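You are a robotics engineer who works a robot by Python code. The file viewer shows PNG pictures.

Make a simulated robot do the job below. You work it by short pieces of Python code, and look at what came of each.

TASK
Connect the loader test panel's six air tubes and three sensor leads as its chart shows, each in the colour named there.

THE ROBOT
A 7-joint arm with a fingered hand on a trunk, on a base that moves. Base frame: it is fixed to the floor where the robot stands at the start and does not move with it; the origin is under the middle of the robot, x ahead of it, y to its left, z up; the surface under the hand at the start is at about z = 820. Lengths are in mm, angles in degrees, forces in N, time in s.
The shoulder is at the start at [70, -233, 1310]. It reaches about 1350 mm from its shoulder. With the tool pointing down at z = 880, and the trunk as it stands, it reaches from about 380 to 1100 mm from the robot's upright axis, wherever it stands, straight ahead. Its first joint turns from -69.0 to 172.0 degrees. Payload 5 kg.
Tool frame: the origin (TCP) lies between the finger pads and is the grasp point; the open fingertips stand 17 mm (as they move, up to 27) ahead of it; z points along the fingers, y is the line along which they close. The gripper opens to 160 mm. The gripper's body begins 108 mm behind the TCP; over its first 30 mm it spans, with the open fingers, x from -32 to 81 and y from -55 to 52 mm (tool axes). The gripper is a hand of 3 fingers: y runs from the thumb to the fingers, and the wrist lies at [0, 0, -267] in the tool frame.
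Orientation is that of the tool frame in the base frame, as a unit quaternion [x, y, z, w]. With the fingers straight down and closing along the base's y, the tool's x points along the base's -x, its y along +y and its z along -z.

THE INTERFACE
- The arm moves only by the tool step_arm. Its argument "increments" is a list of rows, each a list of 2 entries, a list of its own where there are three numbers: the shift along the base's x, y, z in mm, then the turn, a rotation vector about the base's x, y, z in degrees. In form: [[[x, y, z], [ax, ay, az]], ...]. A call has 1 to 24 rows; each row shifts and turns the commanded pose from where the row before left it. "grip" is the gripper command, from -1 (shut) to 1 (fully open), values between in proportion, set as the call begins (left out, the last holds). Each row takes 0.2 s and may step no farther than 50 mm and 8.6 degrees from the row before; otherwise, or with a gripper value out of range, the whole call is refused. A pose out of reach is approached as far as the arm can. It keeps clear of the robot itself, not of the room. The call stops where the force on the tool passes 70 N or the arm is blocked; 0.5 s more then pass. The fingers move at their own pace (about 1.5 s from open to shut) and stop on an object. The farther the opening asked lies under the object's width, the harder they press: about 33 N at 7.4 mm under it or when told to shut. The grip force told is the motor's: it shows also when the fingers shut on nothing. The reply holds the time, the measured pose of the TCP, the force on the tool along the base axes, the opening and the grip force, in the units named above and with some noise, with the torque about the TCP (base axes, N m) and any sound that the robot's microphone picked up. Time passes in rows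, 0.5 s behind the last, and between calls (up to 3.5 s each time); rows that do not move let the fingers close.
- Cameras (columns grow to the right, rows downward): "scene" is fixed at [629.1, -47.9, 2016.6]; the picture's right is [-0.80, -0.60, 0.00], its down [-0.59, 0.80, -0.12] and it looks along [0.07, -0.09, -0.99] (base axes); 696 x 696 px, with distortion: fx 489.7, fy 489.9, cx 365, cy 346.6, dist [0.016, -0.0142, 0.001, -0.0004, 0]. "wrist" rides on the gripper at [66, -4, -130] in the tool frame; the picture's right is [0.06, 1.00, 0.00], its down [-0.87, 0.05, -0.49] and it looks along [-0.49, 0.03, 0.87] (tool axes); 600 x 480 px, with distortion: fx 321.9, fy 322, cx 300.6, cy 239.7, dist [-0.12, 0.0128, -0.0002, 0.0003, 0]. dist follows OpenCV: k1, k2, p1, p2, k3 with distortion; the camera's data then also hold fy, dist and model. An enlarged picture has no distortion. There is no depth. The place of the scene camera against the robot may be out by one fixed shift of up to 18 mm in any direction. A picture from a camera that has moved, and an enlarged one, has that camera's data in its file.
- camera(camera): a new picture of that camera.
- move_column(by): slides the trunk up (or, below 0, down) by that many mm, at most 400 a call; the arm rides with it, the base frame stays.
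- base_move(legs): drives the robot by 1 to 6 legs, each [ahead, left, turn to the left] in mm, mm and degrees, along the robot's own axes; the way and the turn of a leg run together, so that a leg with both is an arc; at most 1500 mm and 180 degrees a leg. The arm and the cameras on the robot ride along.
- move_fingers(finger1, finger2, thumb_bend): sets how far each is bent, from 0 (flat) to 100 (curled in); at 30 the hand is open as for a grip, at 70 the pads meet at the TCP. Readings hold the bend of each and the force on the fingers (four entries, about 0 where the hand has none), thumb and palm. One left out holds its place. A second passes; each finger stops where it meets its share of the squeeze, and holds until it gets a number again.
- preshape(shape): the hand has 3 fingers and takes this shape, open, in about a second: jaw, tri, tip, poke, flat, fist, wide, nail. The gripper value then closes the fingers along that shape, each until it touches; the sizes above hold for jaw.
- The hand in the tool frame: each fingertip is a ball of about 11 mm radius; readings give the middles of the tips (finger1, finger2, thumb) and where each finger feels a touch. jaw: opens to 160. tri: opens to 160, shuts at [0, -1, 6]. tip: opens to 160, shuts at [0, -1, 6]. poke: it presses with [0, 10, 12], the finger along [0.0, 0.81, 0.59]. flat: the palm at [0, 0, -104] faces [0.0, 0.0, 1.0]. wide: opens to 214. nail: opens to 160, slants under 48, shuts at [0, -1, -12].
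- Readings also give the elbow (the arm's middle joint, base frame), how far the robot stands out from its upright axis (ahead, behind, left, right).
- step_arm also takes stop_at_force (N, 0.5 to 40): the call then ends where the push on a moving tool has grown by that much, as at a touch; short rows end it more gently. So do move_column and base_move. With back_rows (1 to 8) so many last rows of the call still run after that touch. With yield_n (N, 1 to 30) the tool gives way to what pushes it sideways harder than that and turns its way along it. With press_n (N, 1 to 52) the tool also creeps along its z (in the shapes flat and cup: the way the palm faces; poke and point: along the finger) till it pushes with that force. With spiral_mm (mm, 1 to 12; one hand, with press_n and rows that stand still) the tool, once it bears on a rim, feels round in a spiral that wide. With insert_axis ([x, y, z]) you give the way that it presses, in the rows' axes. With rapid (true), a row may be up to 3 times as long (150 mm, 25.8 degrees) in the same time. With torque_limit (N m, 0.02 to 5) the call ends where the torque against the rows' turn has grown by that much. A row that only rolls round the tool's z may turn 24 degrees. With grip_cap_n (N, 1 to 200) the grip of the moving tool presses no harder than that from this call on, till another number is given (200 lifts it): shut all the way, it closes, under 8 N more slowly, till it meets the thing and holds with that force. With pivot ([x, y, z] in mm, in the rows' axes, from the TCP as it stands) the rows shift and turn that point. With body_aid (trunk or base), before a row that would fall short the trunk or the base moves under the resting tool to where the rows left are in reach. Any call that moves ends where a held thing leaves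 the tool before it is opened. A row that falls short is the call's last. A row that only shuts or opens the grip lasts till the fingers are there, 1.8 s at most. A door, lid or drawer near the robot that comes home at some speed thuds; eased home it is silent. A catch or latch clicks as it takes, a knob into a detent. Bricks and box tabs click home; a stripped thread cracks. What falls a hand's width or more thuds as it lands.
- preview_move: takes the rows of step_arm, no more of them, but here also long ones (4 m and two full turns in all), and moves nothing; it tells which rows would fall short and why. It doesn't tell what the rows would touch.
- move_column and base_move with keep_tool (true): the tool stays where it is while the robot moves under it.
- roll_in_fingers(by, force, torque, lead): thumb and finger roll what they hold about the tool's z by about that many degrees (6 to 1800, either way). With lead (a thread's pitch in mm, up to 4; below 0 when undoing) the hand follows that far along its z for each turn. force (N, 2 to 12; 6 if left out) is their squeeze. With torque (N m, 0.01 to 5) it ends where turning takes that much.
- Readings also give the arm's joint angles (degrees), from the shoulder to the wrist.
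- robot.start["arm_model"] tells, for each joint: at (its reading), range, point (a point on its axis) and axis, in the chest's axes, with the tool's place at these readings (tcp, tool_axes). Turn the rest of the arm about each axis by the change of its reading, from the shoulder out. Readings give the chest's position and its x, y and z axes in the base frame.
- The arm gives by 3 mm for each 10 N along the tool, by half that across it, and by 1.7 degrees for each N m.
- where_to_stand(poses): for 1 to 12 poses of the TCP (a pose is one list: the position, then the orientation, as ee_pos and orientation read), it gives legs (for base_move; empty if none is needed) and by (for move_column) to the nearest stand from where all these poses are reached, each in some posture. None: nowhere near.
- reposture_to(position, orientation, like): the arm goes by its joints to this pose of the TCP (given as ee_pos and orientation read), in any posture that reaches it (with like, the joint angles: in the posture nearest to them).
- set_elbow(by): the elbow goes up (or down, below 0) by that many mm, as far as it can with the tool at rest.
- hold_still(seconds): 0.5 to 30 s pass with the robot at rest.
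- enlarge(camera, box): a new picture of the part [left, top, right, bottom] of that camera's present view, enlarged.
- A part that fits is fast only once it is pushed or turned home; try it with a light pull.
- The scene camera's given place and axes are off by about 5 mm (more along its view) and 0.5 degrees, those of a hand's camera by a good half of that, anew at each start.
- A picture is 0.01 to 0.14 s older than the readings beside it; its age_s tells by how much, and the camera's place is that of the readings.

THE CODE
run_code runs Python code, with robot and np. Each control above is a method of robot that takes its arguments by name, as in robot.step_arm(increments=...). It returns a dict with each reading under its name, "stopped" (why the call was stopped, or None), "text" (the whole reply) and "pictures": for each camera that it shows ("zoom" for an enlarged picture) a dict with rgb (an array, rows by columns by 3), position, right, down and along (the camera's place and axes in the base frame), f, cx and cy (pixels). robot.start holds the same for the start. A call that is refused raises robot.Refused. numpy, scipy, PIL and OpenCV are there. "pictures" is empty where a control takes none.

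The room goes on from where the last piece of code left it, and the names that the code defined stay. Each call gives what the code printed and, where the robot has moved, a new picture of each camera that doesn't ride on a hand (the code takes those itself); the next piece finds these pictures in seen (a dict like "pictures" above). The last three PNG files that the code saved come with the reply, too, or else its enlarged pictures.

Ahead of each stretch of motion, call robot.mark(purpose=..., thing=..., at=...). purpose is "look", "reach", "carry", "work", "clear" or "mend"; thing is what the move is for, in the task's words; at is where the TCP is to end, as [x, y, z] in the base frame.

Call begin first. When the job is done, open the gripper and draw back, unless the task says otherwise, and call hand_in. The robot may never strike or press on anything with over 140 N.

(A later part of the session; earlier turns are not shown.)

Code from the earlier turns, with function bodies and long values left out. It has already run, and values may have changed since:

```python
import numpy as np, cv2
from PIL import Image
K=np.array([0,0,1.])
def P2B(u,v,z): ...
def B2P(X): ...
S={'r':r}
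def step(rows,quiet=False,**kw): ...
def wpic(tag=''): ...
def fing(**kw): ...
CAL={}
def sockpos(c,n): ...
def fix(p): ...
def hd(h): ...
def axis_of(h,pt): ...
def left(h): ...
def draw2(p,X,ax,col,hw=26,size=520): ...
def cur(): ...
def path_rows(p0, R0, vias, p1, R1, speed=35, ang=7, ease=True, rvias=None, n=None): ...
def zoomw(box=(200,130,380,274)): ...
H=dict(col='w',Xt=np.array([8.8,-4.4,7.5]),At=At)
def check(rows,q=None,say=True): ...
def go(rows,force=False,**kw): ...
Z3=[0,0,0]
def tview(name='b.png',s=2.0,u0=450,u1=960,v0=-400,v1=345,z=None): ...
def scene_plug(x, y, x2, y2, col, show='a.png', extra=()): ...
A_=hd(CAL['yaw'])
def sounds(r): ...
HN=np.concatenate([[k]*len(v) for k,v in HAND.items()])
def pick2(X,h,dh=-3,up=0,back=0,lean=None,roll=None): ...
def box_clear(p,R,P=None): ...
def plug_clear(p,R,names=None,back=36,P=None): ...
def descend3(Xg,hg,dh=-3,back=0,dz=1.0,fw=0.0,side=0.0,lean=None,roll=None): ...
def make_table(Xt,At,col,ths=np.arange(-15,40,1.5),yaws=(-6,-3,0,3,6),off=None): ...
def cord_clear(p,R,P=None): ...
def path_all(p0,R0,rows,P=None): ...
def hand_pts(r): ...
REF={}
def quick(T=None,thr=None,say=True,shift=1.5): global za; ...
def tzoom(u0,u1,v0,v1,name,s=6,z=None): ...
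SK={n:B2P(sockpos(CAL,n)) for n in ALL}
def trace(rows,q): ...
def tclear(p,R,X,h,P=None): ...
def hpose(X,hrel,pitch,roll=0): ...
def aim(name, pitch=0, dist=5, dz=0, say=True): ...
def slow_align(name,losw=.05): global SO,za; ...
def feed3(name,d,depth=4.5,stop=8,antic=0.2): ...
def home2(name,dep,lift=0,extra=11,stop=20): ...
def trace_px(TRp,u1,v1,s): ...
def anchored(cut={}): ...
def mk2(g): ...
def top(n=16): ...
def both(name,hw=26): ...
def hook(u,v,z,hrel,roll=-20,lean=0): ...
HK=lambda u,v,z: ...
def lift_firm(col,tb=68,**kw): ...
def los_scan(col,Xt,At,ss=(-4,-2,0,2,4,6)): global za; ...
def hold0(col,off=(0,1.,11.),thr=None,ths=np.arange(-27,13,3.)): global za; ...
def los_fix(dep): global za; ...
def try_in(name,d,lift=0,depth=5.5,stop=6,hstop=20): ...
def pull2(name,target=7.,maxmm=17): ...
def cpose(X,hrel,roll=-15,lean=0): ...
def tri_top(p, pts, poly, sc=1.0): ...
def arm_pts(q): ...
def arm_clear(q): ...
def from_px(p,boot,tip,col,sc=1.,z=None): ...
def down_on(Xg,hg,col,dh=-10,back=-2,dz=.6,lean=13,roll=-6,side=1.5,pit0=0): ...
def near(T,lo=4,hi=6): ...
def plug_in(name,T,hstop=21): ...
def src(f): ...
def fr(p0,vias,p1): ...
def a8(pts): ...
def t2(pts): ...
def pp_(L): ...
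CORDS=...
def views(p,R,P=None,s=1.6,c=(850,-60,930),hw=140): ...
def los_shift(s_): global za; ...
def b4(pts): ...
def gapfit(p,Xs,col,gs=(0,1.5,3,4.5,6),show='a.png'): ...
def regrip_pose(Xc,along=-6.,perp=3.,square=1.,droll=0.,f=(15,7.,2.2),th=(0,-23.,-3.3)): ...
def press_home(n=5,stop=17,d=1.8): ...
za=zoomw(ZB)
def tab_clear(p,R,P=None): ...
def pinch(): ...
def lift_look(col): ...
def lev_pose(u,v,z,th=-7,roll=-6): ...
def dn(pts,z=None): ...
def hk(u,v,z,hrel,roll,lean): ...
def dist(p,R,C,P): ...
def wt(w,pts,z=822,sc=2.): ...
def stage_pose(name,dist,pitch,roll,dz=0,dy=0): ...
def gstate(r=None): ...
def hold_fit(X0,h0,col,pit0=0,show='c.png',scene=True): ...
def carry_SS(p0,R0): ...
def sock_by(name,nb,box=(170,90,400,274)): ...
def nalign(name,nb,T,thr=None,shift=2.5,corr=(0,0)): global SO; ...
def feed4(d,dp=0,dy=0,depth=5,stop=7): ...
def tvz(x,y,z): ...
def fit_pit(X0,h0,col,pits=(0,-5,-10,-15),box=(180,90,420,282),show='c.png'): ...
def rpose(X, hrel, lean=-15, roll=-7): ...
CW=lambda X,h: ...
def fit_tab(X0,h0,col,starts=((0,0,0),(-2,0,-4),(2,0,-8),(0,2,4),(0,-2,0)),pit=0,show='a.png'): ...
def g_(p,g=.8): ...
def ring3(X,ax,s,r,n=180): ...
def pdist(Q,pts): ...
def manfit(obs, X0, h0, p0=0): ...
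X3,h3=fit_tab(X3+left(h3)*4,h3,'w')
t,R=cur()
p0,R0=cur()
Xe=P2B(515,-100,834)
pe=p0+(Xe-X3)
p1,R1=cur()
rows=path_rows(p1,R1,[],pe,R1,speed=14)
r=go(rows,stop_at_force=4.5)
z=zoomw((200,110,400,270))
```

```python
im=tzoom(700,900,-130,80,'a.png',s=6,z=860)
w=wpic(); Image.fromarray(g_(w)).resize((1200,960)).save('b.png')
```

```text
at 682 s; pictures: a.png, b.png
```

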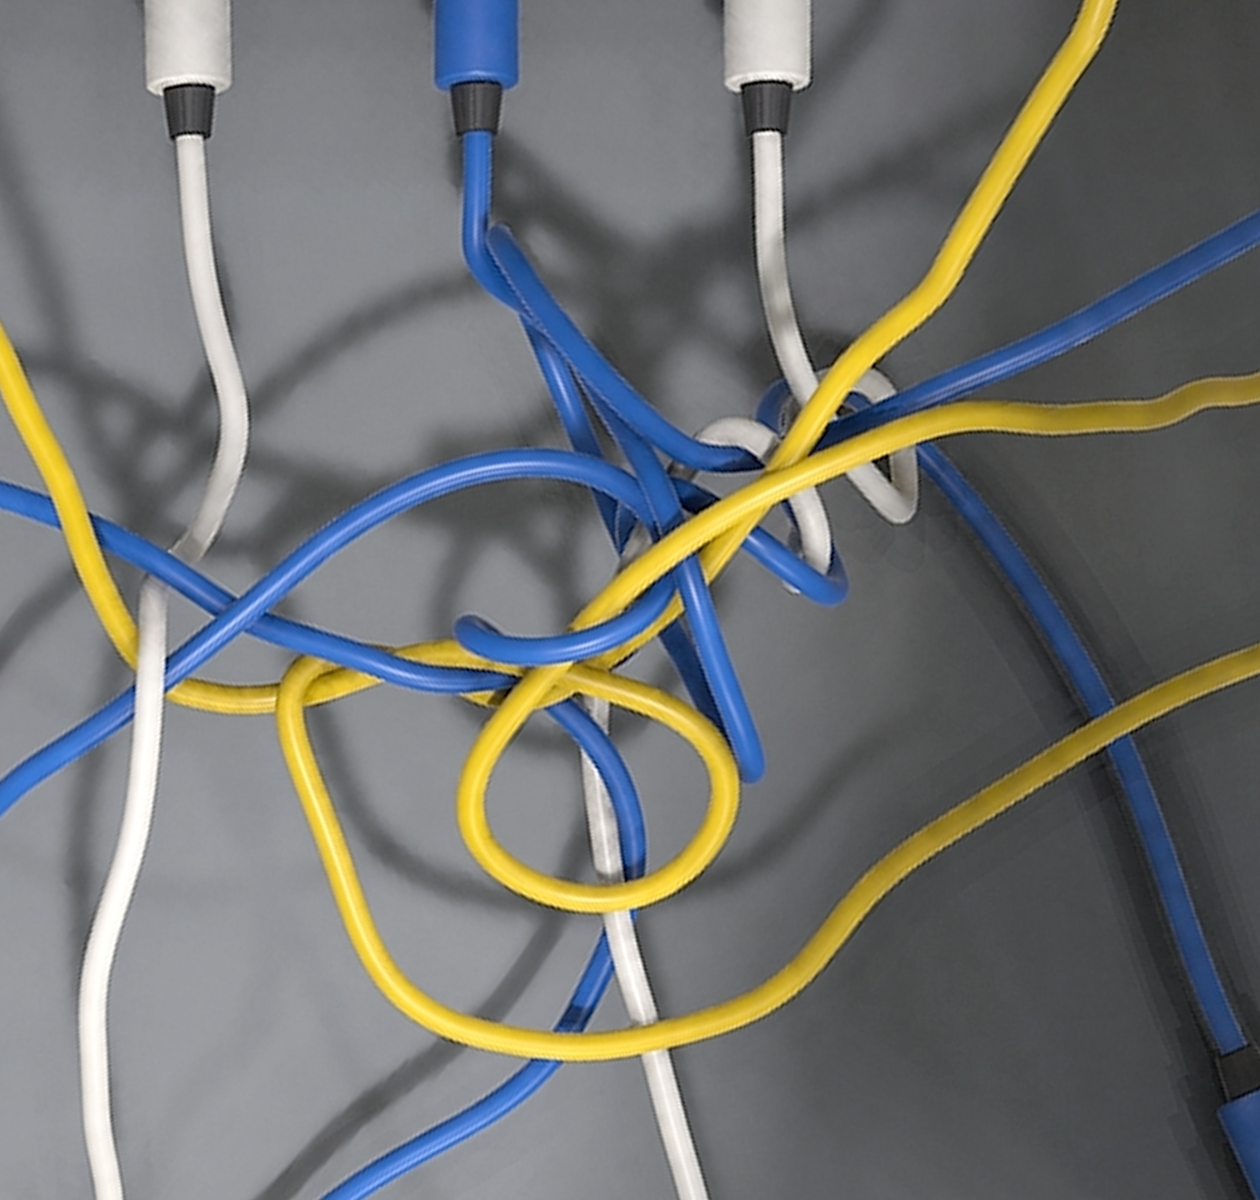

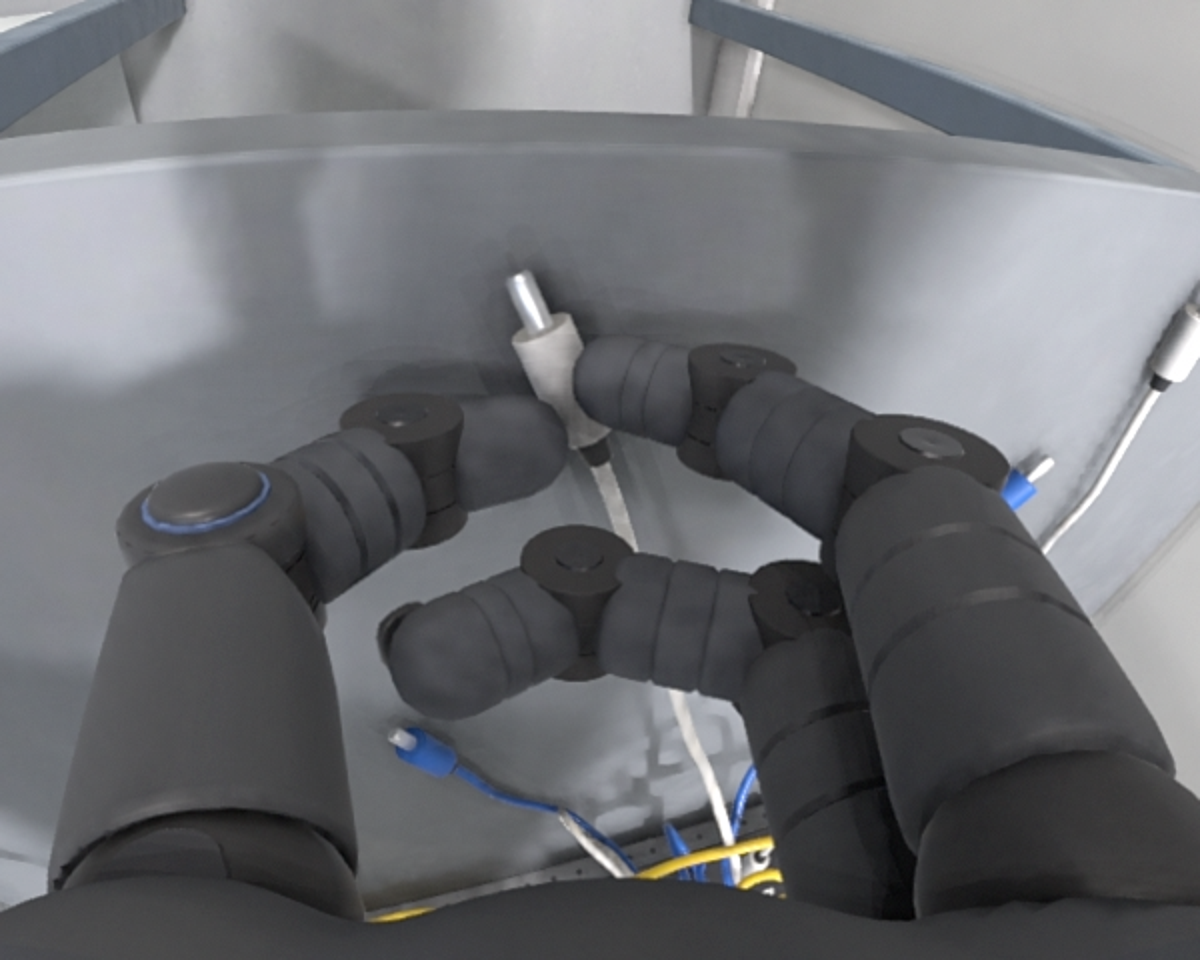

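```python
p1,R1=cur(); dirn=hd(14-17.5); pb=p1+dirn*34-K*6.3
robot.mark(purpose='carry',thing='lay the white plug down to regrip it',at=pb.tolist())
rows=path_rows(p1,R1,[p1+dirn*22-K*2],pb,R1,speed=14); r=go(rows); print(r['finger forces'])
z=zoomw((200,110,400,270)); Image.fromarray(g_(z)).save('a.png'); tview('b.png')
```

```text
sim: rows 4 margin 22 clear 126 ok True end [  10.  100. -123.  119.   46.  -22.   60.] elbow [ 642.  -83. 1556.]
t 682.7 P [558.09 -79.67 841.2 ] F(uvz) [-0.29 -0.41  2.2 ] M [0.02, 0.01, -0.01] open 12.2 gf 9.8 J [9.8, 99.7, -122.8, 118.7, 46.6, -21.7, 59.6] stop: None
[10.5, 0.0, 0.1, 0.0, 8.8, 0.0]
at 683 s; pictures: scene, a.png, b.png
```

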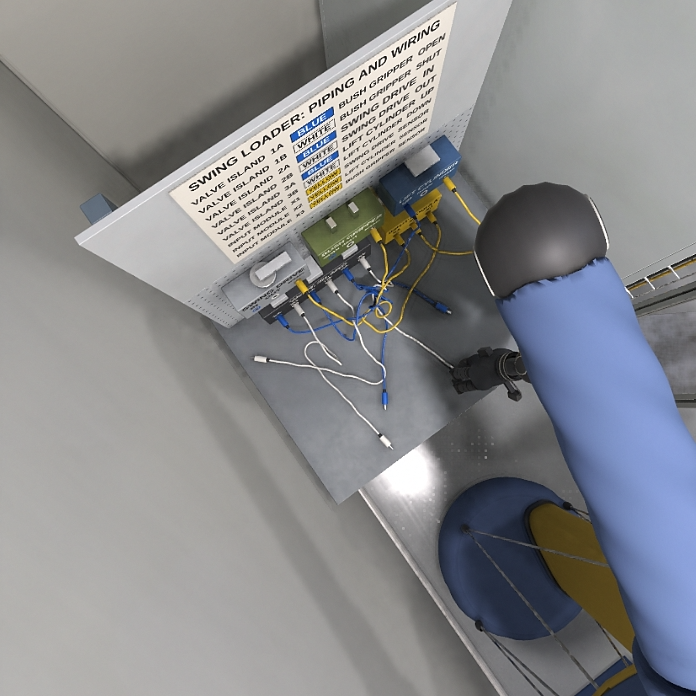

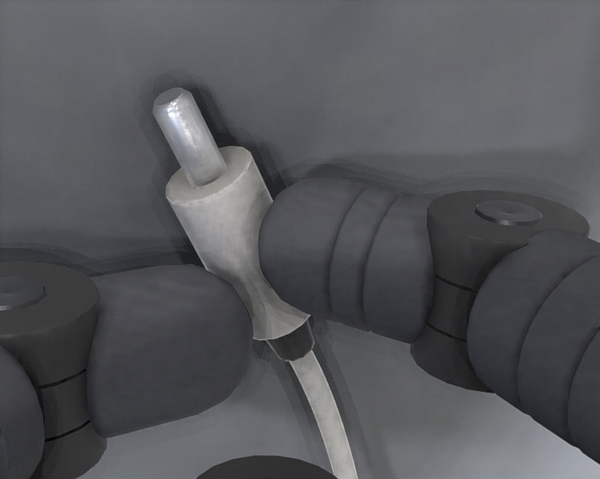

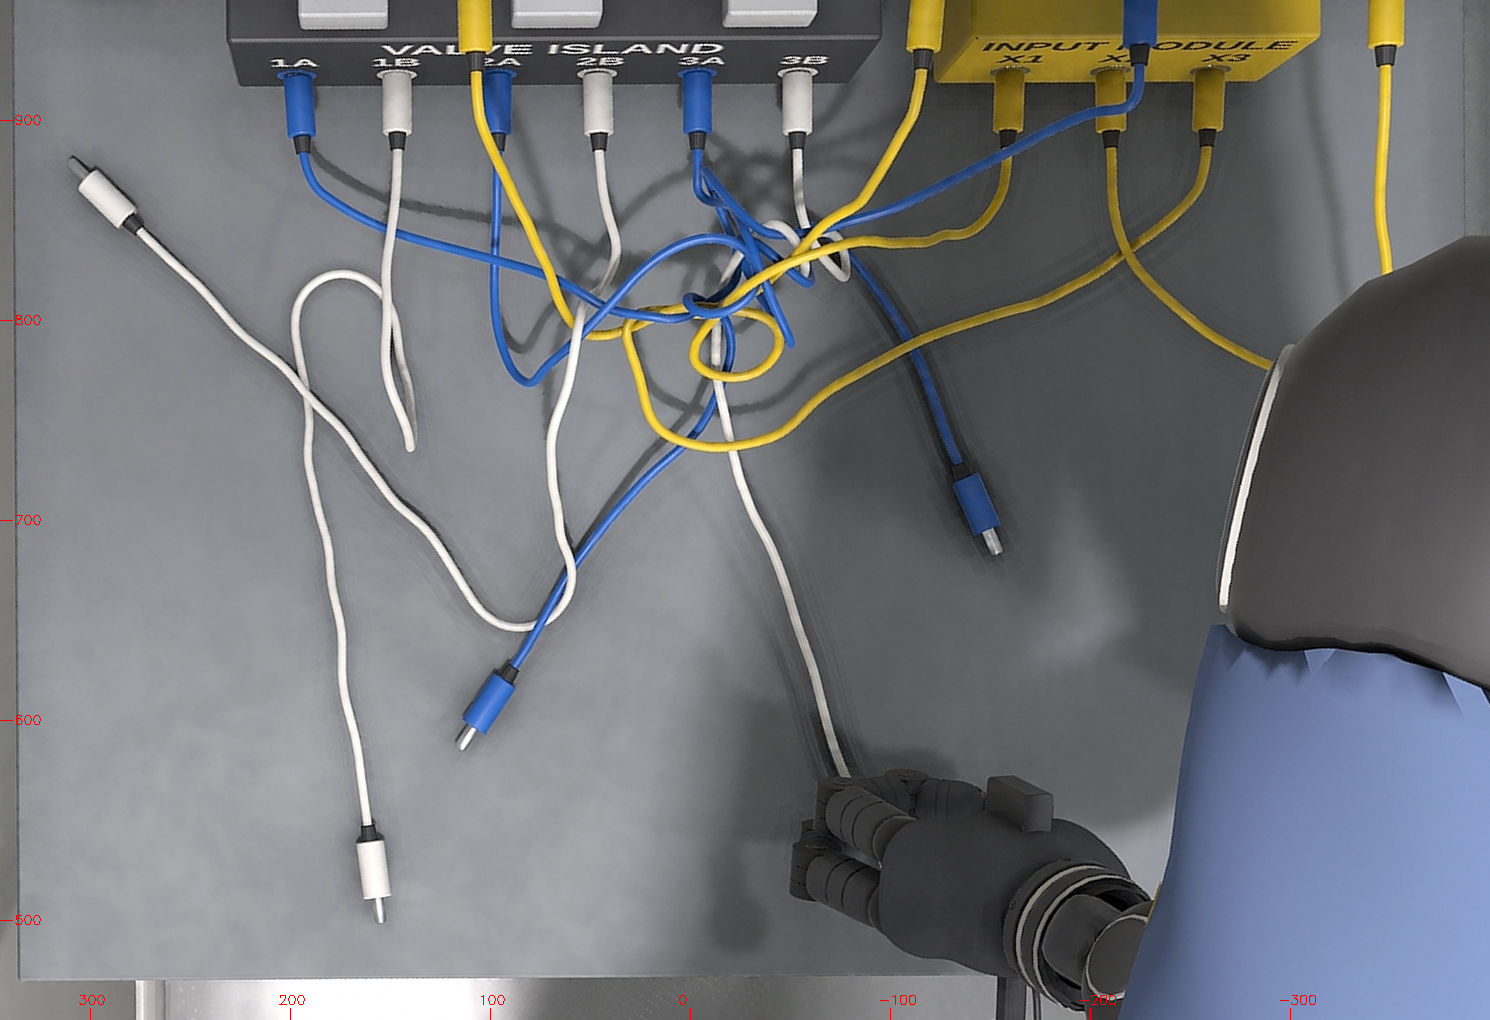

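```python
r=fing(finger1=65,thumb_bend=56); t,R=cur()
X3,h3=fit_tab(t+R.apply(H['Xt'])*np.array([1,1,1]),205-17.5,'w',starts=((0,0,0),(-4,0,-8),(-8,0,0),(0,4,4),(0,-4,0),(0,-8,-8),(-4,-4,-8)))
```

```text
t 683.8 bend [65.0, 100.0, 52.0] tips [[13.7, 21.0, 7.4], [-15.9, -25.9, -52.9], [-0.2, -33.9, -6.4]] ff [0.0, 0.0, 0.0, 0.0, 0.0, 0.1] gf 0.1 F(uvz) [-0.56  0.45  0.1 ] stop None
plug [549.  -96.2 826.6] heading 210.2 cost -0.04 balls F,T (along,left,up) [[-16.2, -35.4, 9.8], [1.7, 20.1, 9.6]]
at 684 s; pictures: scene, a.png
```

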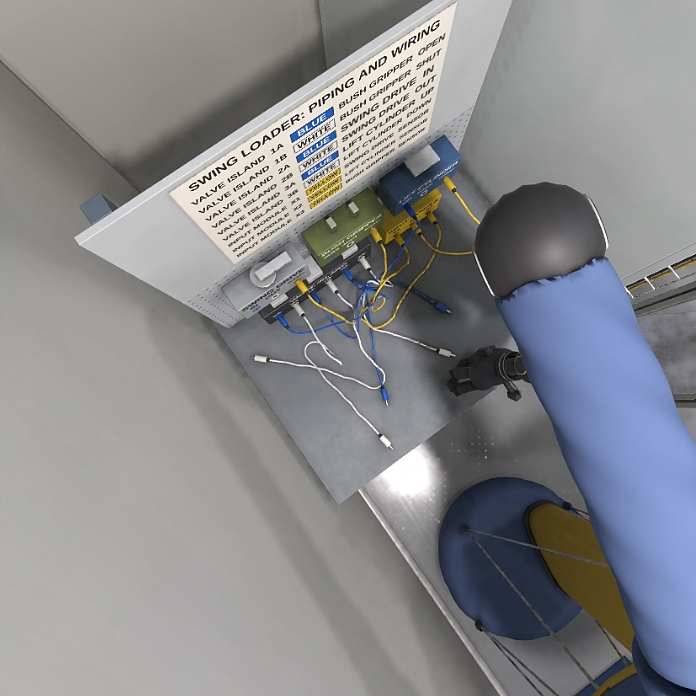

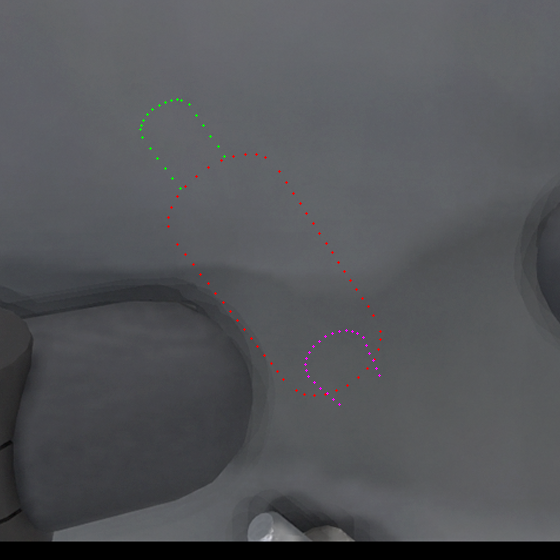

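```python
tview('b.png'); im=tzoom(700,900,-130,100,'a.png',s=5.5,z=860)
```

```text
at 684 s; pictures: b.png, a.png
```

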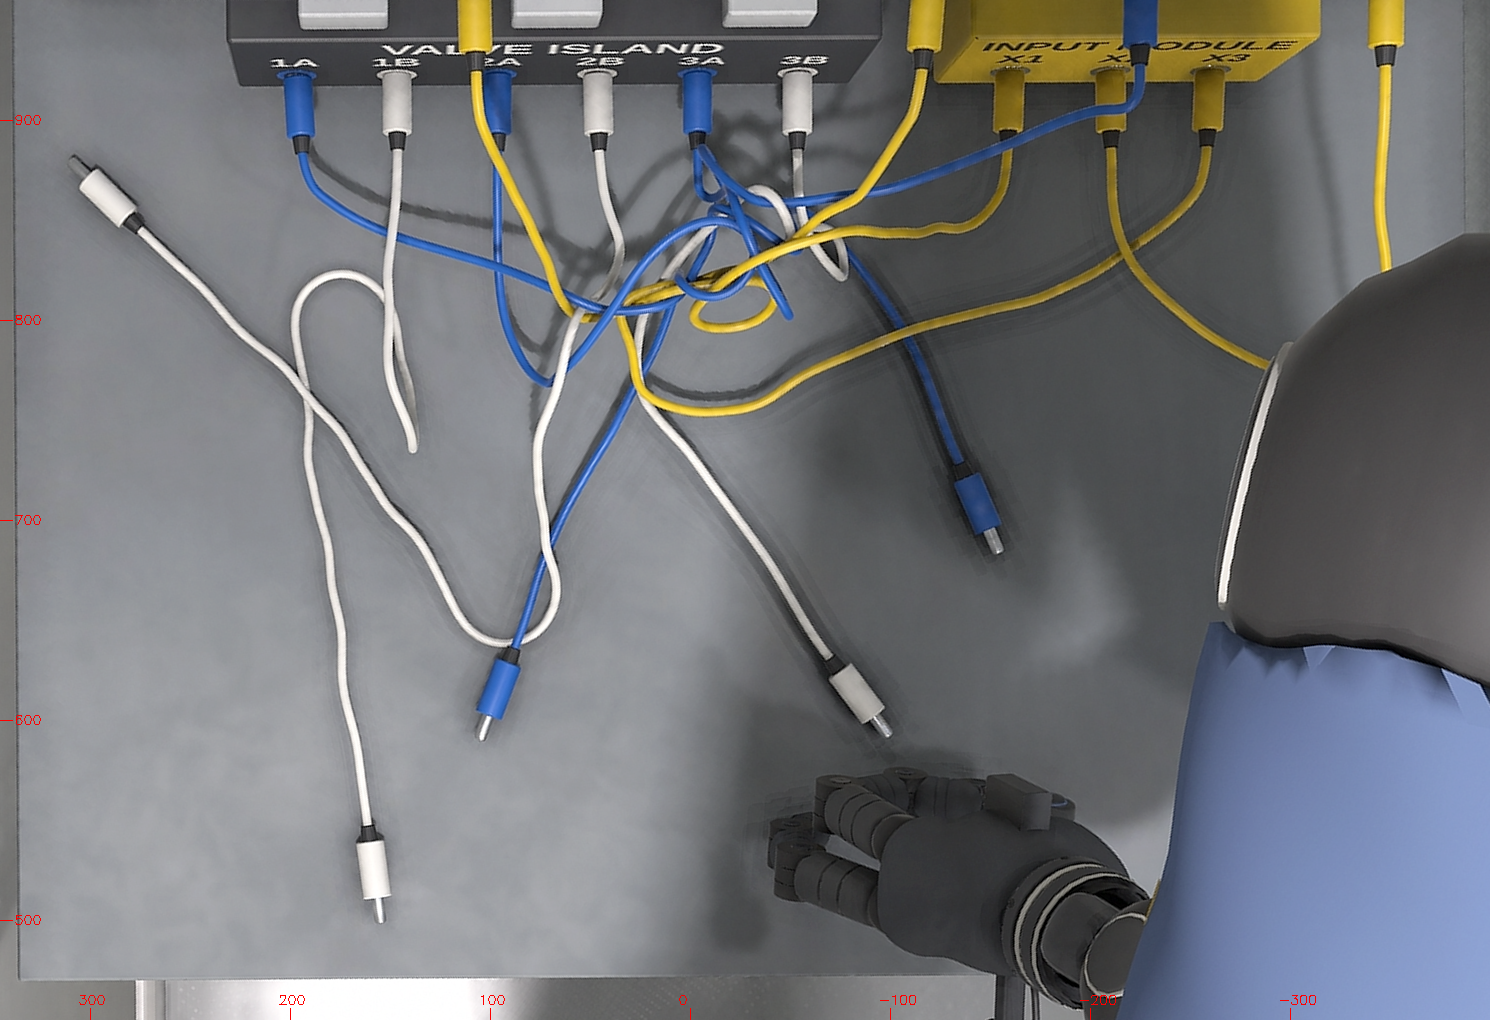

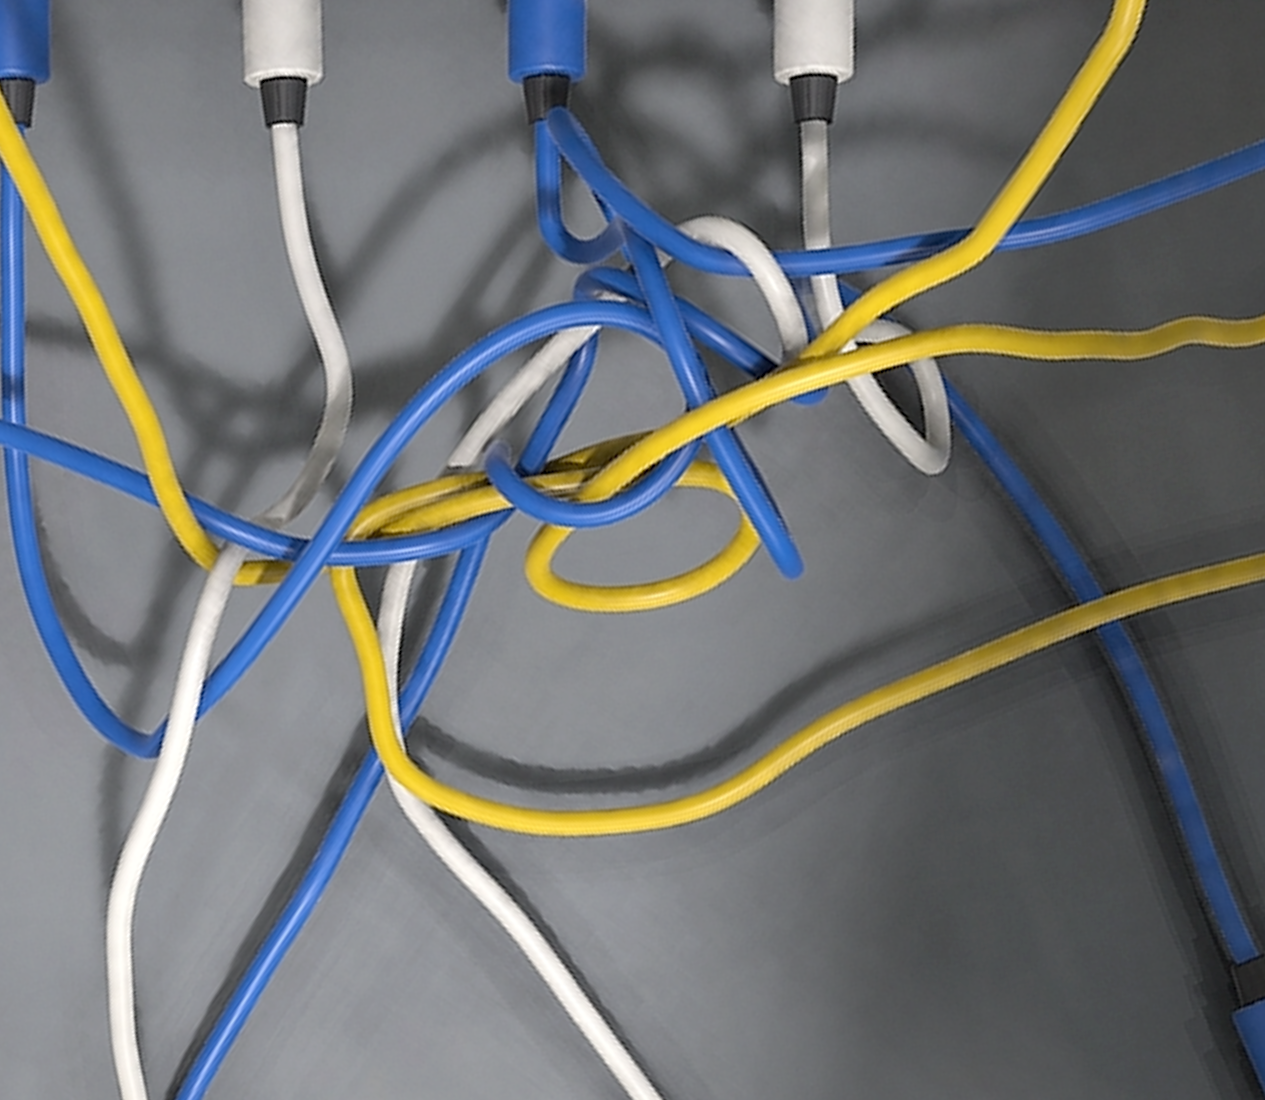

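```python
X3,h3=scene_plug(830,660,888,737,'w'); h3=h3%360
print(set(HN))
for k in ('W3','Y2','2B','B1','GS','UP','B2','SS'): CORDS.pop(k,None)
T_=lambda pts:dn([tuple(tvz(x,y,z)) for x,y,z in pts])
CORDS['SS']=T_([(476,70,1024),(485,130,1018),(520,210,985),(555,290,930),(590,318,900)])
CORDS['B2']=T_([(305,155,873),(335,205,872),(420,243,875),(520,278,885),(610,308,900),(680,295,900)])
CORDS['Y2']=T_([(1005,150,873),(975,215,872),(850,232,900),(740,270,930),(695,315,915),(730,330,890),(775,305,880)])
CORDS['X3']=T_([(1207,150,873),(1180,215,865),(1050,297,850),(900,335,845),(740,408,845),(660,405,850),(625,320,890)])
CORDS['GS']=T_([(918,70,1024),(900,130,1015),(865,200,975),(780,260,930)])
CORDS['UP']=T_([(1141,65,1024),(1125,100,1020),(1020,140,990),(860,190,945),(750,195,925)])
CORDS['B3']=T_([(730,190,930),(760,260,930),(790,318,900)])
CORDS['B1']=T_([(497,150,873),(500,300,850),(545,385,840),(600,330,890),(680,230,940),(740,230,940),(745,290,930)])
CORDS['B2b']=T_([(850,260,830),(910,345,823),(955,465,824)])
p0,R0=cur(); Po=hand_pts({'fingertips':[[15,20.6,5.5],0,[0,-22,-3]]})
for up in (26,0):
    ph,Rh=pick2(X3,h3,-12,up,0,7,-5); print(up,{k:dist(ph,Rh,C,Po) for k,C in CORDS.items()})
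ph,Rh=pick2(X3,h3,-12,26,0,7,-5)
mid=lambda u,v,z,h,lean:pick2(P2B(u,v,z),h-17.5,0,0,0,lean,-5)
vs=[mid(555,-80,865,35,-12),mid(580,-65,895,90,-5),mid(600,-70,895,150,2)]
f=fr(p0,[v[0] for v in vs],ph); rows=path_rows(p0,R0,[v[0] for v in vs],ph,Rh,speed=34,ang=8.4,rvias=[(a,v[1]) for a,v in zip(f,vs)])
print(len(rows)); check(rows); trace(rows,None); path_all(p0,R0,rows,Po)
```

```text
plug [613.17 -83.15 826.63] heading rel -142.8
{np.str_('f1tip'), np.str_('f1d'), np.str_('palm'), np.str_('f1mid'), np.str_('f2d'), np.str_('f1m'), np.str_('thm'), np.str_('lug'), np.str_('cam'), np.str_('f2mid'), np.str_('f2m'), np.str_('thp'), np.str_('f2p'), np.str_('f1p'), np.str_('f2tip'), np.str_('thtip'), np.str_('thmid'), np.str_('thd')}
26 {'LS': (229.8, 'f1m'), 'X2': (175.6, 'f1m'), 'SS': (68.5, 'cam'), 'B2': (54.7, 'cam'), 'Y2': (38.3, 'cam'), 'X3': (55.4, 'cam'), 'GS': (54.3, 'cam'), 'UP': (84.1, 'cam'), 'B3': (47.0, 'cam'), 'B1': (41.8, 'cam'), 'B2b': (95.3, 'f1d')}
0 {'LS': (233.2, 'f1m'), 'X2': (170.5, 'f1m'), 'SS': (64.9, 'cam'), 'B2': (50.2, 'cam'), 'Y2': (32.9, 'cam'), 'X3': (32.3, 'cam'), 'GS': (58.0, 'cam'), 'UP': (86.2, 'cam'), 'B3': (36.4, 'cam'), 'B1': (46.6, 'cam'), 'B2b': (82.4, 'f1m')}
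23
sim: rows 23 margin 10 clear 86 ok True end [ -56.  108.  -34.   95.  -31.   37. -102.] elbow [ 651.   94. 1559.]
     [   9.  100. -124.  119.   50.  -18.   54.] 23 119 [ 639.  -83. 1564.]
     [   7.  103. -124.  115.   54.   -2.   35.] 23 89 [ 636.  -83. 1588.]
     [   5.  105. -120.  109.   50.   13.   19.] 27 94 [ 633.  -78. 1609.]
     [   2.  106. -112.  103.   43.   28.    2.] 35 119 [ 634.  -68. 1614.]
     [  -4.  106. -101.   98.   31.   42.  -19.] 41 130 [ 638.  -49. 1614.]
     [-16. 106. -84.  95.  11.  49. -46.] 41 95 [ 642.  -14. 1614.]
     [-33. 107. -60.  94. -12.  48. -75.] 33 87 [ 648.   37. 1598.]
     [-53. 108. -37.  94. -30.  39. -99.] 13 113 [ 651.   87. 1564.]
     [ -56.  108.  -34.   95.  -31.   37. -102.] 10 118 [ 651.   94. 1559.]
0 [559. -82. 856.] box (99, None) wall 201 tab 20 {} {}
1 [561. -83. 876.] box (99, None) wall 189 tab 40 {} {}
2 [562. -81. 882.] box (99, None) wall 182 tab 46 {} {}
3 [565. -79. 888.] box (99, None) wall 180 tab 52 {} {}
4 [568. -75. 894.] box (99, None) wall 181 tab 58 {} {}
5 [573. -71. 899.] box (99, None) wall 184 tab 63 {} {}
6 [578. -67. 903.] box (99, None) wall 182 tab 67 {} {}
7 [583. -64. 906.] box (99, None) wall 183 tab 70 {} {}
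8 [586. -63. 906.] box (99, None) wall 184 tab 70 {} {}
9 [589. -63. 906.] box (99, None) wall 189 tab 70 {} {}
10 [592. -63. 906.] box (99, None) wall 194 tab 70 {} {}
11 [594. -63. 906.] box (99, None) wall 199 tab 69 {} {}
12 [597. -64. 906.] box (99, None) wall 207 tab 69 {} {}
13 [600. -64. 906.] box (99, None) wall 218 tab 69 {} {}
14 [602. -65. 906.] box (99, None) wall 231 tab 69 {} {}
15 [603. -66. 906.] box (99, None) wall 246 tab 69 {} {}
16 [605. -68. 904.] box (99, None) wall 263 tab 67 {} {}
17 [607. -70. 901.] box (99, None) wall 265 tab 62 {} {}
18 [608. -72. 895.] box (99, None) wall 269 tab 56 {} {}
19 [609. -73. 887.] box (99, None) wall 273 tab 48 {} {}
20 [610. -75. 878.] box (99, None) wall 278 tab 39 {} {}
21 [611. -77. 868.] box (99, None) wall 284 tab 29 {} {}
22 [612. -78. 864.] box (99, None) wall 285 tab 25 {} {}
at 684 s; pictures: a.png
```

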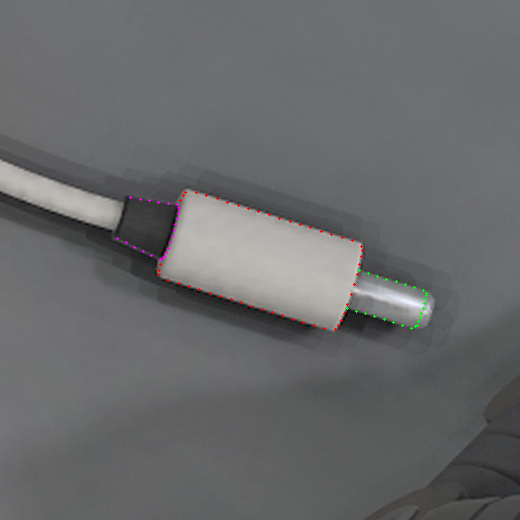

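```python
robot.mark(purpose='reach',thing='free plug of the white air tube from 3B',at=(ph-K*26).tolist())
r=go(rows); r=fing(finger1=65,thumb_bend=61)
X3,h3=fit_tab(X3,h3,'w'); w=wpic(); Image.fromarray(g_(w)).resize((900,720)).save('b.png')
```

```text
sim: rows 23 margin 10 clear 86 ok True end [ -56.  108.  -34.   95.  -31.   37. -102.] elbow [ 651.   94. 1559.]
t 689.6 P [611.37 -78.07 862.  ] F(uvz) [-0.45 -0.56 -0.3 ] M [-0.01, -0.01, -0.02] open 42.9 gf 0.1 J [-46.7, 104.7, -37.9, 94.4, -38.2, 35.4, -105.8] stop: None
t 690.5 bend [65.0, 100.0, 62.0] tips [[14.8, 20.6, 5.9], [-15.9, -25.9, -52.9], [0.0, -20.6, -2.3]] ff [0.0, 0.1, 0.1, 0.1, 0.0, 0.0] gf 0.0 F(uvz) [-0.09  0.6   0.3 ] stop None
plug [613.2 -84.7 826.6] heading 217.6 cost -0.4 balls F,T (along,left,up) [[0.3, 19.9, 31.8], [-11.3, -22.9, 28.4]]
at 691 s; pictures: scene, a.png, b.png
```

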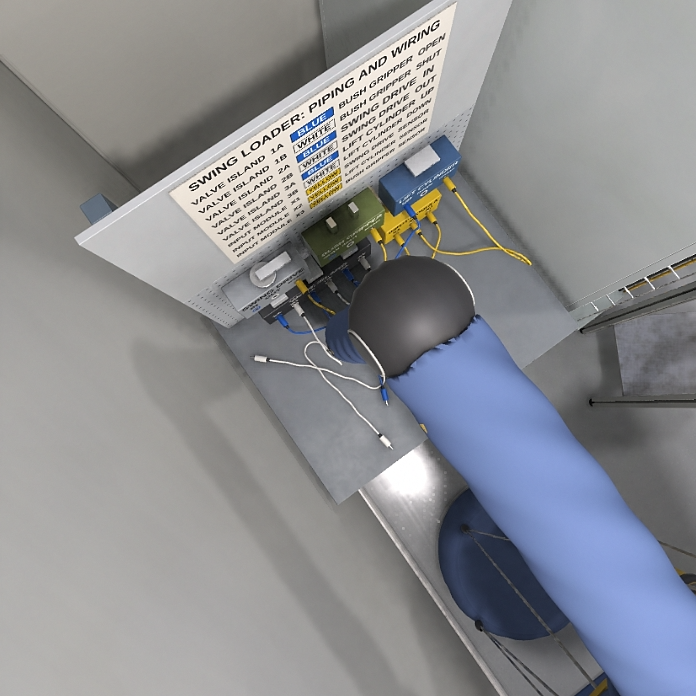

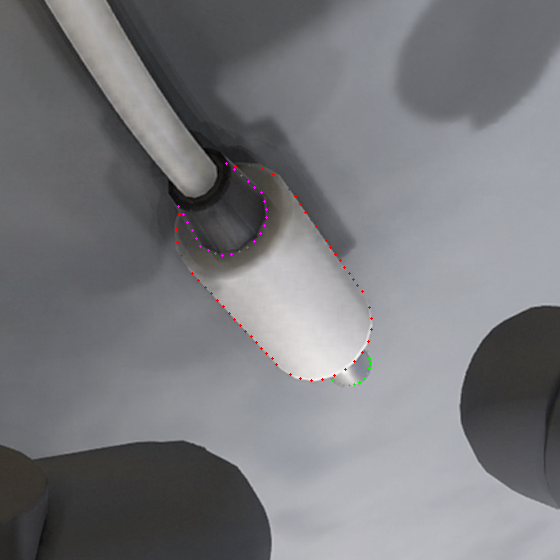

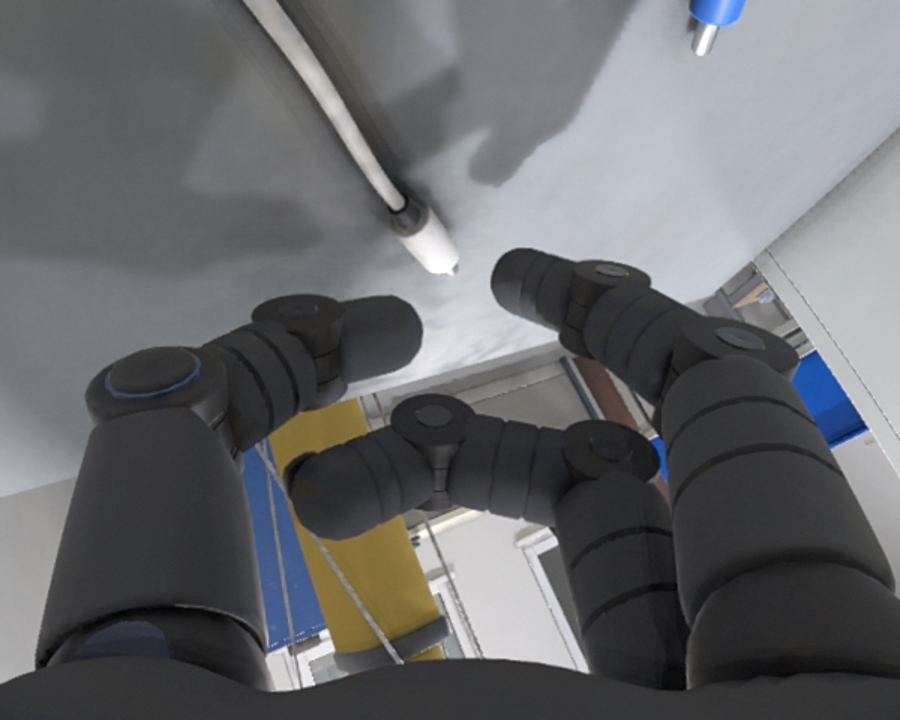

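```python
r=descend3(X3+left(h3)*2.5,h3,dh=-12,back=0.3,dz=.5,lean=7,roll=-5)
X3,h3=fit_tab(X3,h3,'w')
```

```text
sim: rows 3 margin 16 clear 118 ok True end [ -50.  102.  -32.   92.  -42.   34. -108.] elbow [ 657.   41. 1530.]
t 691.6 P [614.15 -80.23 839.9 ] F(uvz) [-0.28  0.54  0.  ] M [0.0, -0.01, 0.0] open 29.4 gf 0.1 J [-45.7, 100.1, -34.2, 91.3, -45.3, 33.2, -109.2] stop: None
vs plan along,left,z [-1.  -0.3  0.8] ff [0.1, 0.0, 0.0, 0.1, 0.2, 0.1] []
plug [613.3 -83.8 826.6] heading 217.4 cost -0.29 balls F,T (along,left,up) [[-0.2, 23.4, 9.1], [-12.4, -19.1, 6.8]]
at 692 s; pictures: scene, a.png
```

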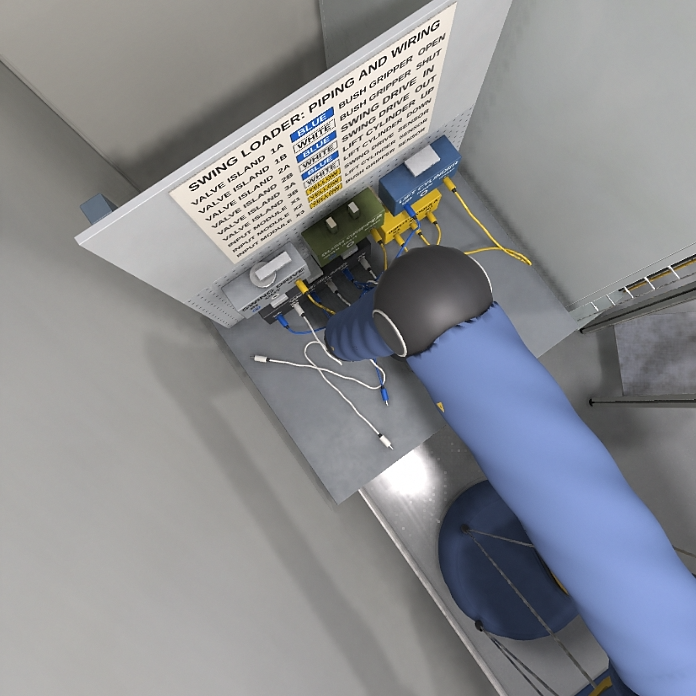

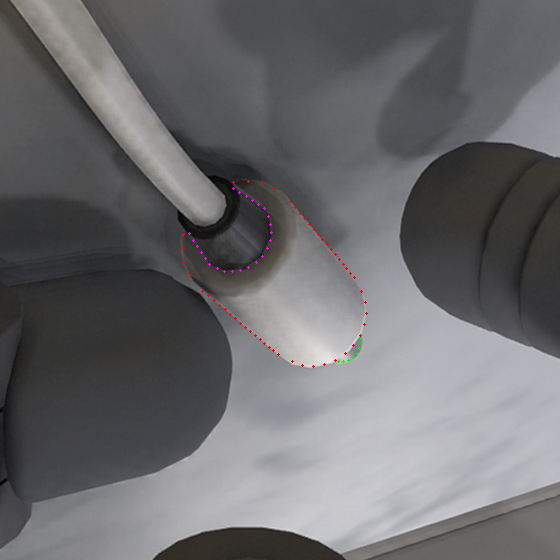

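```python
r=step([[(hd(h3)*3.0-K*0.6).tolist(),Z3]])
X3,h3=fit_tab(X3,h3,'w')
r=fing(finger1=75)
X3,h3=fit_tab(X3-left(h3)*4,h3,'w'); t,R=cur(); H.update(col='w',Xt=R.inv().apply(X3-t),At=R.inv().apply(hd(h3))); gstate(); print(H['Xt'],H['At'])
```

```text
t 692.3 P [612.34 -82.48 837.9 ] F(uvz) [ 0.13  0.25 -0.2 ] M [-0.03, 0.01, 0.02] open 28.8 gf 0.1 J [-45.6, 100.2, -34.7, 91.7, -44.8, 32.9, -108.9] stop: None
plug [615.1 -84.4 826.6] heading 217.5 cost -0.33 balls F,T (along,left,up) [[3.1, 23.7, 8.4], [-8.7, -17.7, 7.0]]
t 693.6 bend [74.0, 100.0, 60.0] tips [[15.1, 1.9, -1.0], [-15.9, -25.9, -52.9], [-0.4, -21.9, -5.0]] ff [18.0, 0.0, 0.0, 0.1, 14.4, 0.1] gf 16.2 F(uvz) [-0.77 -0.87  5.4 ] stop None
plug [614.2 -78.3 826.6] heading 216.6 cost -0.25 balls F,T (along,left,up) [[-4.4, 12.6, 5.6], [-5.8, -16.0, 6.4]]
  N 18.0 14.4 tips [15.1  1.9 -1. ] [ -0.4 -21.9  -5. ] dist 28.7 touch [15.1, -4.3, 7.1] [6.5, -17.2, 4.6] apart 15.7 | ahead 5.1 off 6.2
[ 8.24 -9.32  4.99] [-0.64  0.36  0.68]
at 694 s; pictures: scene, a.png
```

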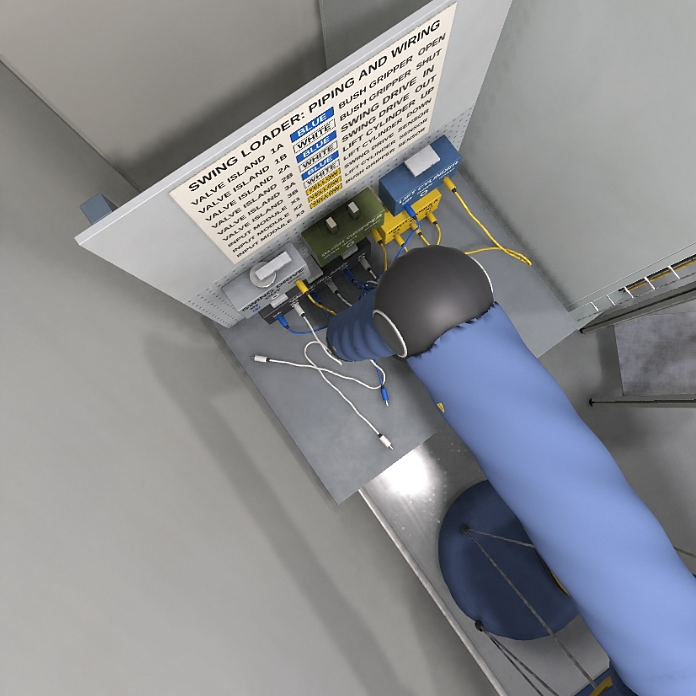

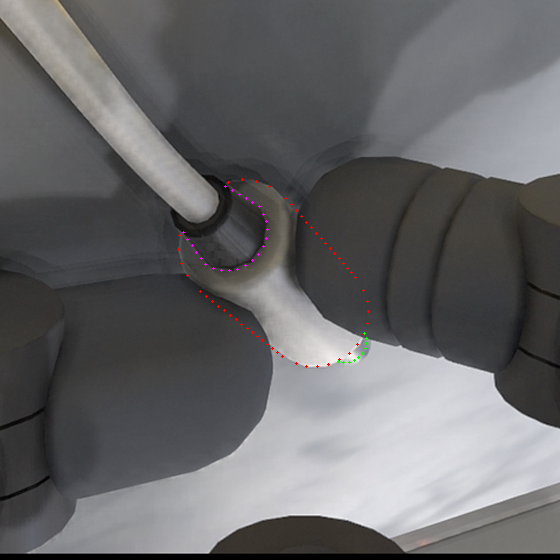

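```python
robot.mark(purpose='carry',thing='white air tube plug to LIFT CYLINDER DOWN',at=(sockpos(CAL,'DOWN')-A_*30).tolist())
r=step([[(K*4).tolist(),Z3],[(K*5).tolist(),Z3]]); print(r['finger forces'],r['fingertips'],r['touch'])
zw=zoomw((250,150,350,250)); fw=fix(zw); Image.fromarray(g_(zw)).save('a.png')
```

```text
t 694.4 P [612.46 -82.86 847.5 ] F(uvz) [-0.62 -1.03 -0.6 ] M [-0.02, -0.01, 0.02] open 13.3 gf 16.0 J [-44.6, 101.5, -36.9, 92.6, -43.2, 33.5, -108.1] stop: None
[15.4, 0.0, 0.1, 0.0, 16.8, 0.0] [[15.5, 2.7, 0.1], [-15.9, -25.9, -52.9], [0.5, -19.7, -3.7]] [[10.0, -3.4, 5.7], None, [6.4, -14.9, 7.0]]
at 694 s; pictures: scene, a.png
```

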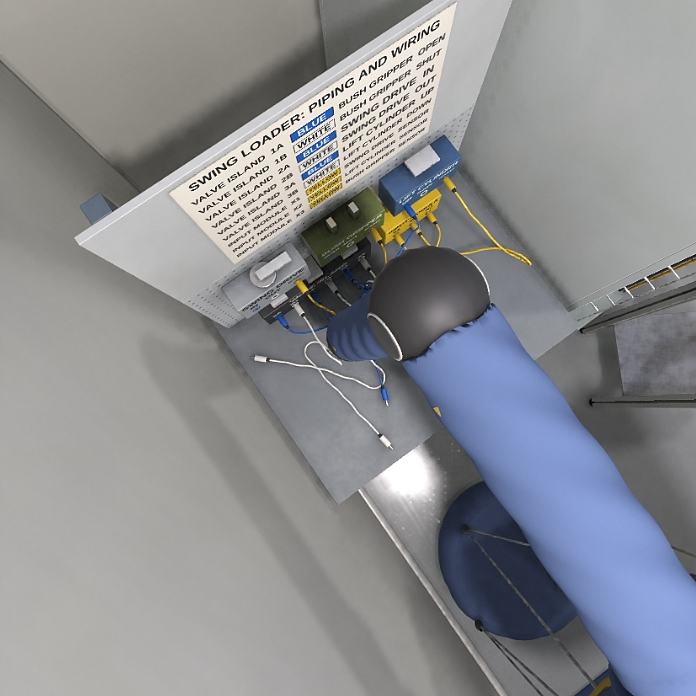

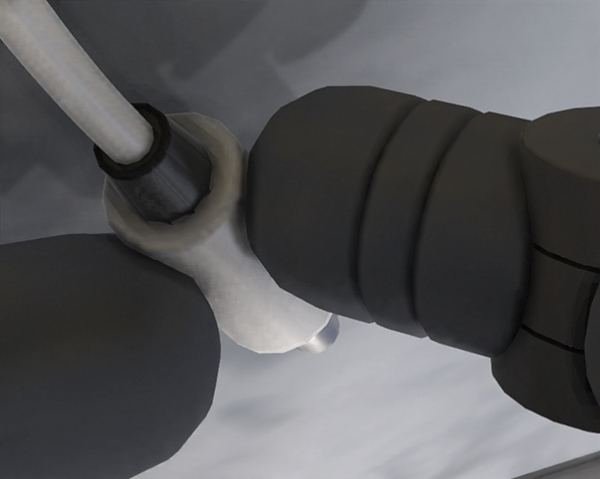

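```python
def wfit(fw,rear,boot,front,pin,X0,h0,bias=5.0,p0=0):
    ow=[(fw,'ring',-14,7,rear,1),(fw,'pt',-22,0,[boot],2),(fw,'ring',14,7,front,1)]+([(fw,'ring',25.5,3,pin,1)] if pin else [])
    X,h_,p_=manfit(ow,X0,h0,p0); d=X-fw['position']; X=X-d/np.linalg.norm(d)*bias; ax=axis_of(h_,p_); t,R=cur()
    H.update(Xt=R.inv().apply(X-t),At=R.inv().apply(ax),X=X,ax=ax); print(H['Xt'],H['At']); gstate(); return X,h_,p_
X,h_,p_=wfit(fw,[(103,200),(107,220),(122,238),(170,113),(195,112),(220,122),(240,143),(145,252),(175,254),(205,243),(230,215),(243,185)],(131,141),[(222,332),(240,346),(260,353),(285,352),(308,341),(325,325)],[(310,353),(325,349),(337,335),(339,320)],X3+K*9,h3)
TB=make_table(H['Xt'],H['At'],'w',ths=np.arange(-15,40,1.5),off=4); Pc=hand_pts(S['r'])
t,R,X,ax=quick(TB,(-6,6),shift=1.0); Image.fromarray(draw2(fix(za),X,ax,'w',hw=26,size=600)).save('a.png')
CORDS['LS']=T_([(1385,70,1024),(1382,200,1000),(1392,400,930),(1440,530,860)])
for roll in (-35,-30,-26,-20,-12):
  for d in (7,-12):
    p1,R1=stage_pose('DOWN',d,0,roll,dy=-2)
    print(roll,d,'box',box_clear(p1,R1,Pc),plug_clear(p1,R1,P=Pc),cord_clear(p1,R1,Pc))
print('refs',[k for k in SK], 'REF' in globals() and list(REF))
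```

```text
plug [612.7 -80.7 833.8] heading rel 216.4 pitch 2.4 rms 0.17
[ 9.07 -7.69  3.41] [-0.66  0.37  0.65]
  N 15.4 16.8 tips [15.5  2.7  0.1] [  0.5 -19.7  -3.7] dist 27.2 touch [10.0, -3.4, 5.7] [6.4, -14.9, 7.0] apart 12.1 | ahead 3.0 off 4.5
quick: Xt [ 9.14 -7.53  3.48] th [-1.44 -0.  ] cost -0.23 yaw,pitch [-36.3   1. ]
-35 7 box (18.2, 'f2m') {'UP': (-6.5, 'f1mid')} {'UP': (1, 'f1tip')}
-35 -12 box (0.0, 'f2m') {'UP': (-6.5, 'f1mid'), 'LS': (23.6, 'thd')} {'LS': (25, 'thd'), 'UP': (6, 'f1d')}
-30 7 box (18.4, 'f2m') {'UP': (-4.3, 'f1d')} {'UP': (3, 'f1mid')}
-30 -12 box (0.0, 'f2m') {'UP': (-5.1, 'f1tip'), 'LS': (21.0, 'thmid')} {'LS': (23, 'thd'), 'UP': (9, 'f1d')}
-26 7 box (18.9, 'f2m') {'UP': (-1.4, 'f1d'), 'LS': (23.2, 'thd')} {'LS': (24, 'thmid'), 'UP': (4, 'f1d')}
-26 -12 box (1.0, 'f1d') {'UP': (-3.5, 'f1mid'), 'LS': (18.3, 'thmid')} {'LS': (20, 'thmid'), 'UP': (12, 'f1d')}
-20 7 box (20.1, 'f1d') {'UP': (-3.1, 'f1d'), 'LS': (18.8, 'thd')} {'LS': (20, 'thd'), 'UP': (3, 'f1d')}
-20 -12 box (1.1, 'f1d') {'UP': (-6.1, 'f1d'), 'LS': (13.6, 'thd')} {'LS': (16, 'thmid'), 'UP': (16, 'f1mid')}
-12 7 box (20.1, 'f1d') {'UP': (2.3, 'f1d'), 'LS': (13.7, 'thd')} {'LS': (14, 'thd'), 'UP': (7, 'f1d')}
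-12 -12 box (1.1, 'f1d') {'UP': (-0.7, 'f1d'), 'LS': (7.8, 'thd')} {'LS': (13, 'thmid'), 'UP': (19, 'f1mid')}
refs ['1A', '1B', '2A', '2B', '3A', '3B', 'X1', 'X2', 'X3', 'IN', 'OUT', 'SS', 'OPEN', 'SHUT', 'GS', 'UP', 'DOWN', 'LS'] ['UP', '2A', '1B', '3B', 'X1', 'X2', 'OPEN', 'SHUT', 'LS', '1A', 'SS']
at 694 s; pictures: a.png
```

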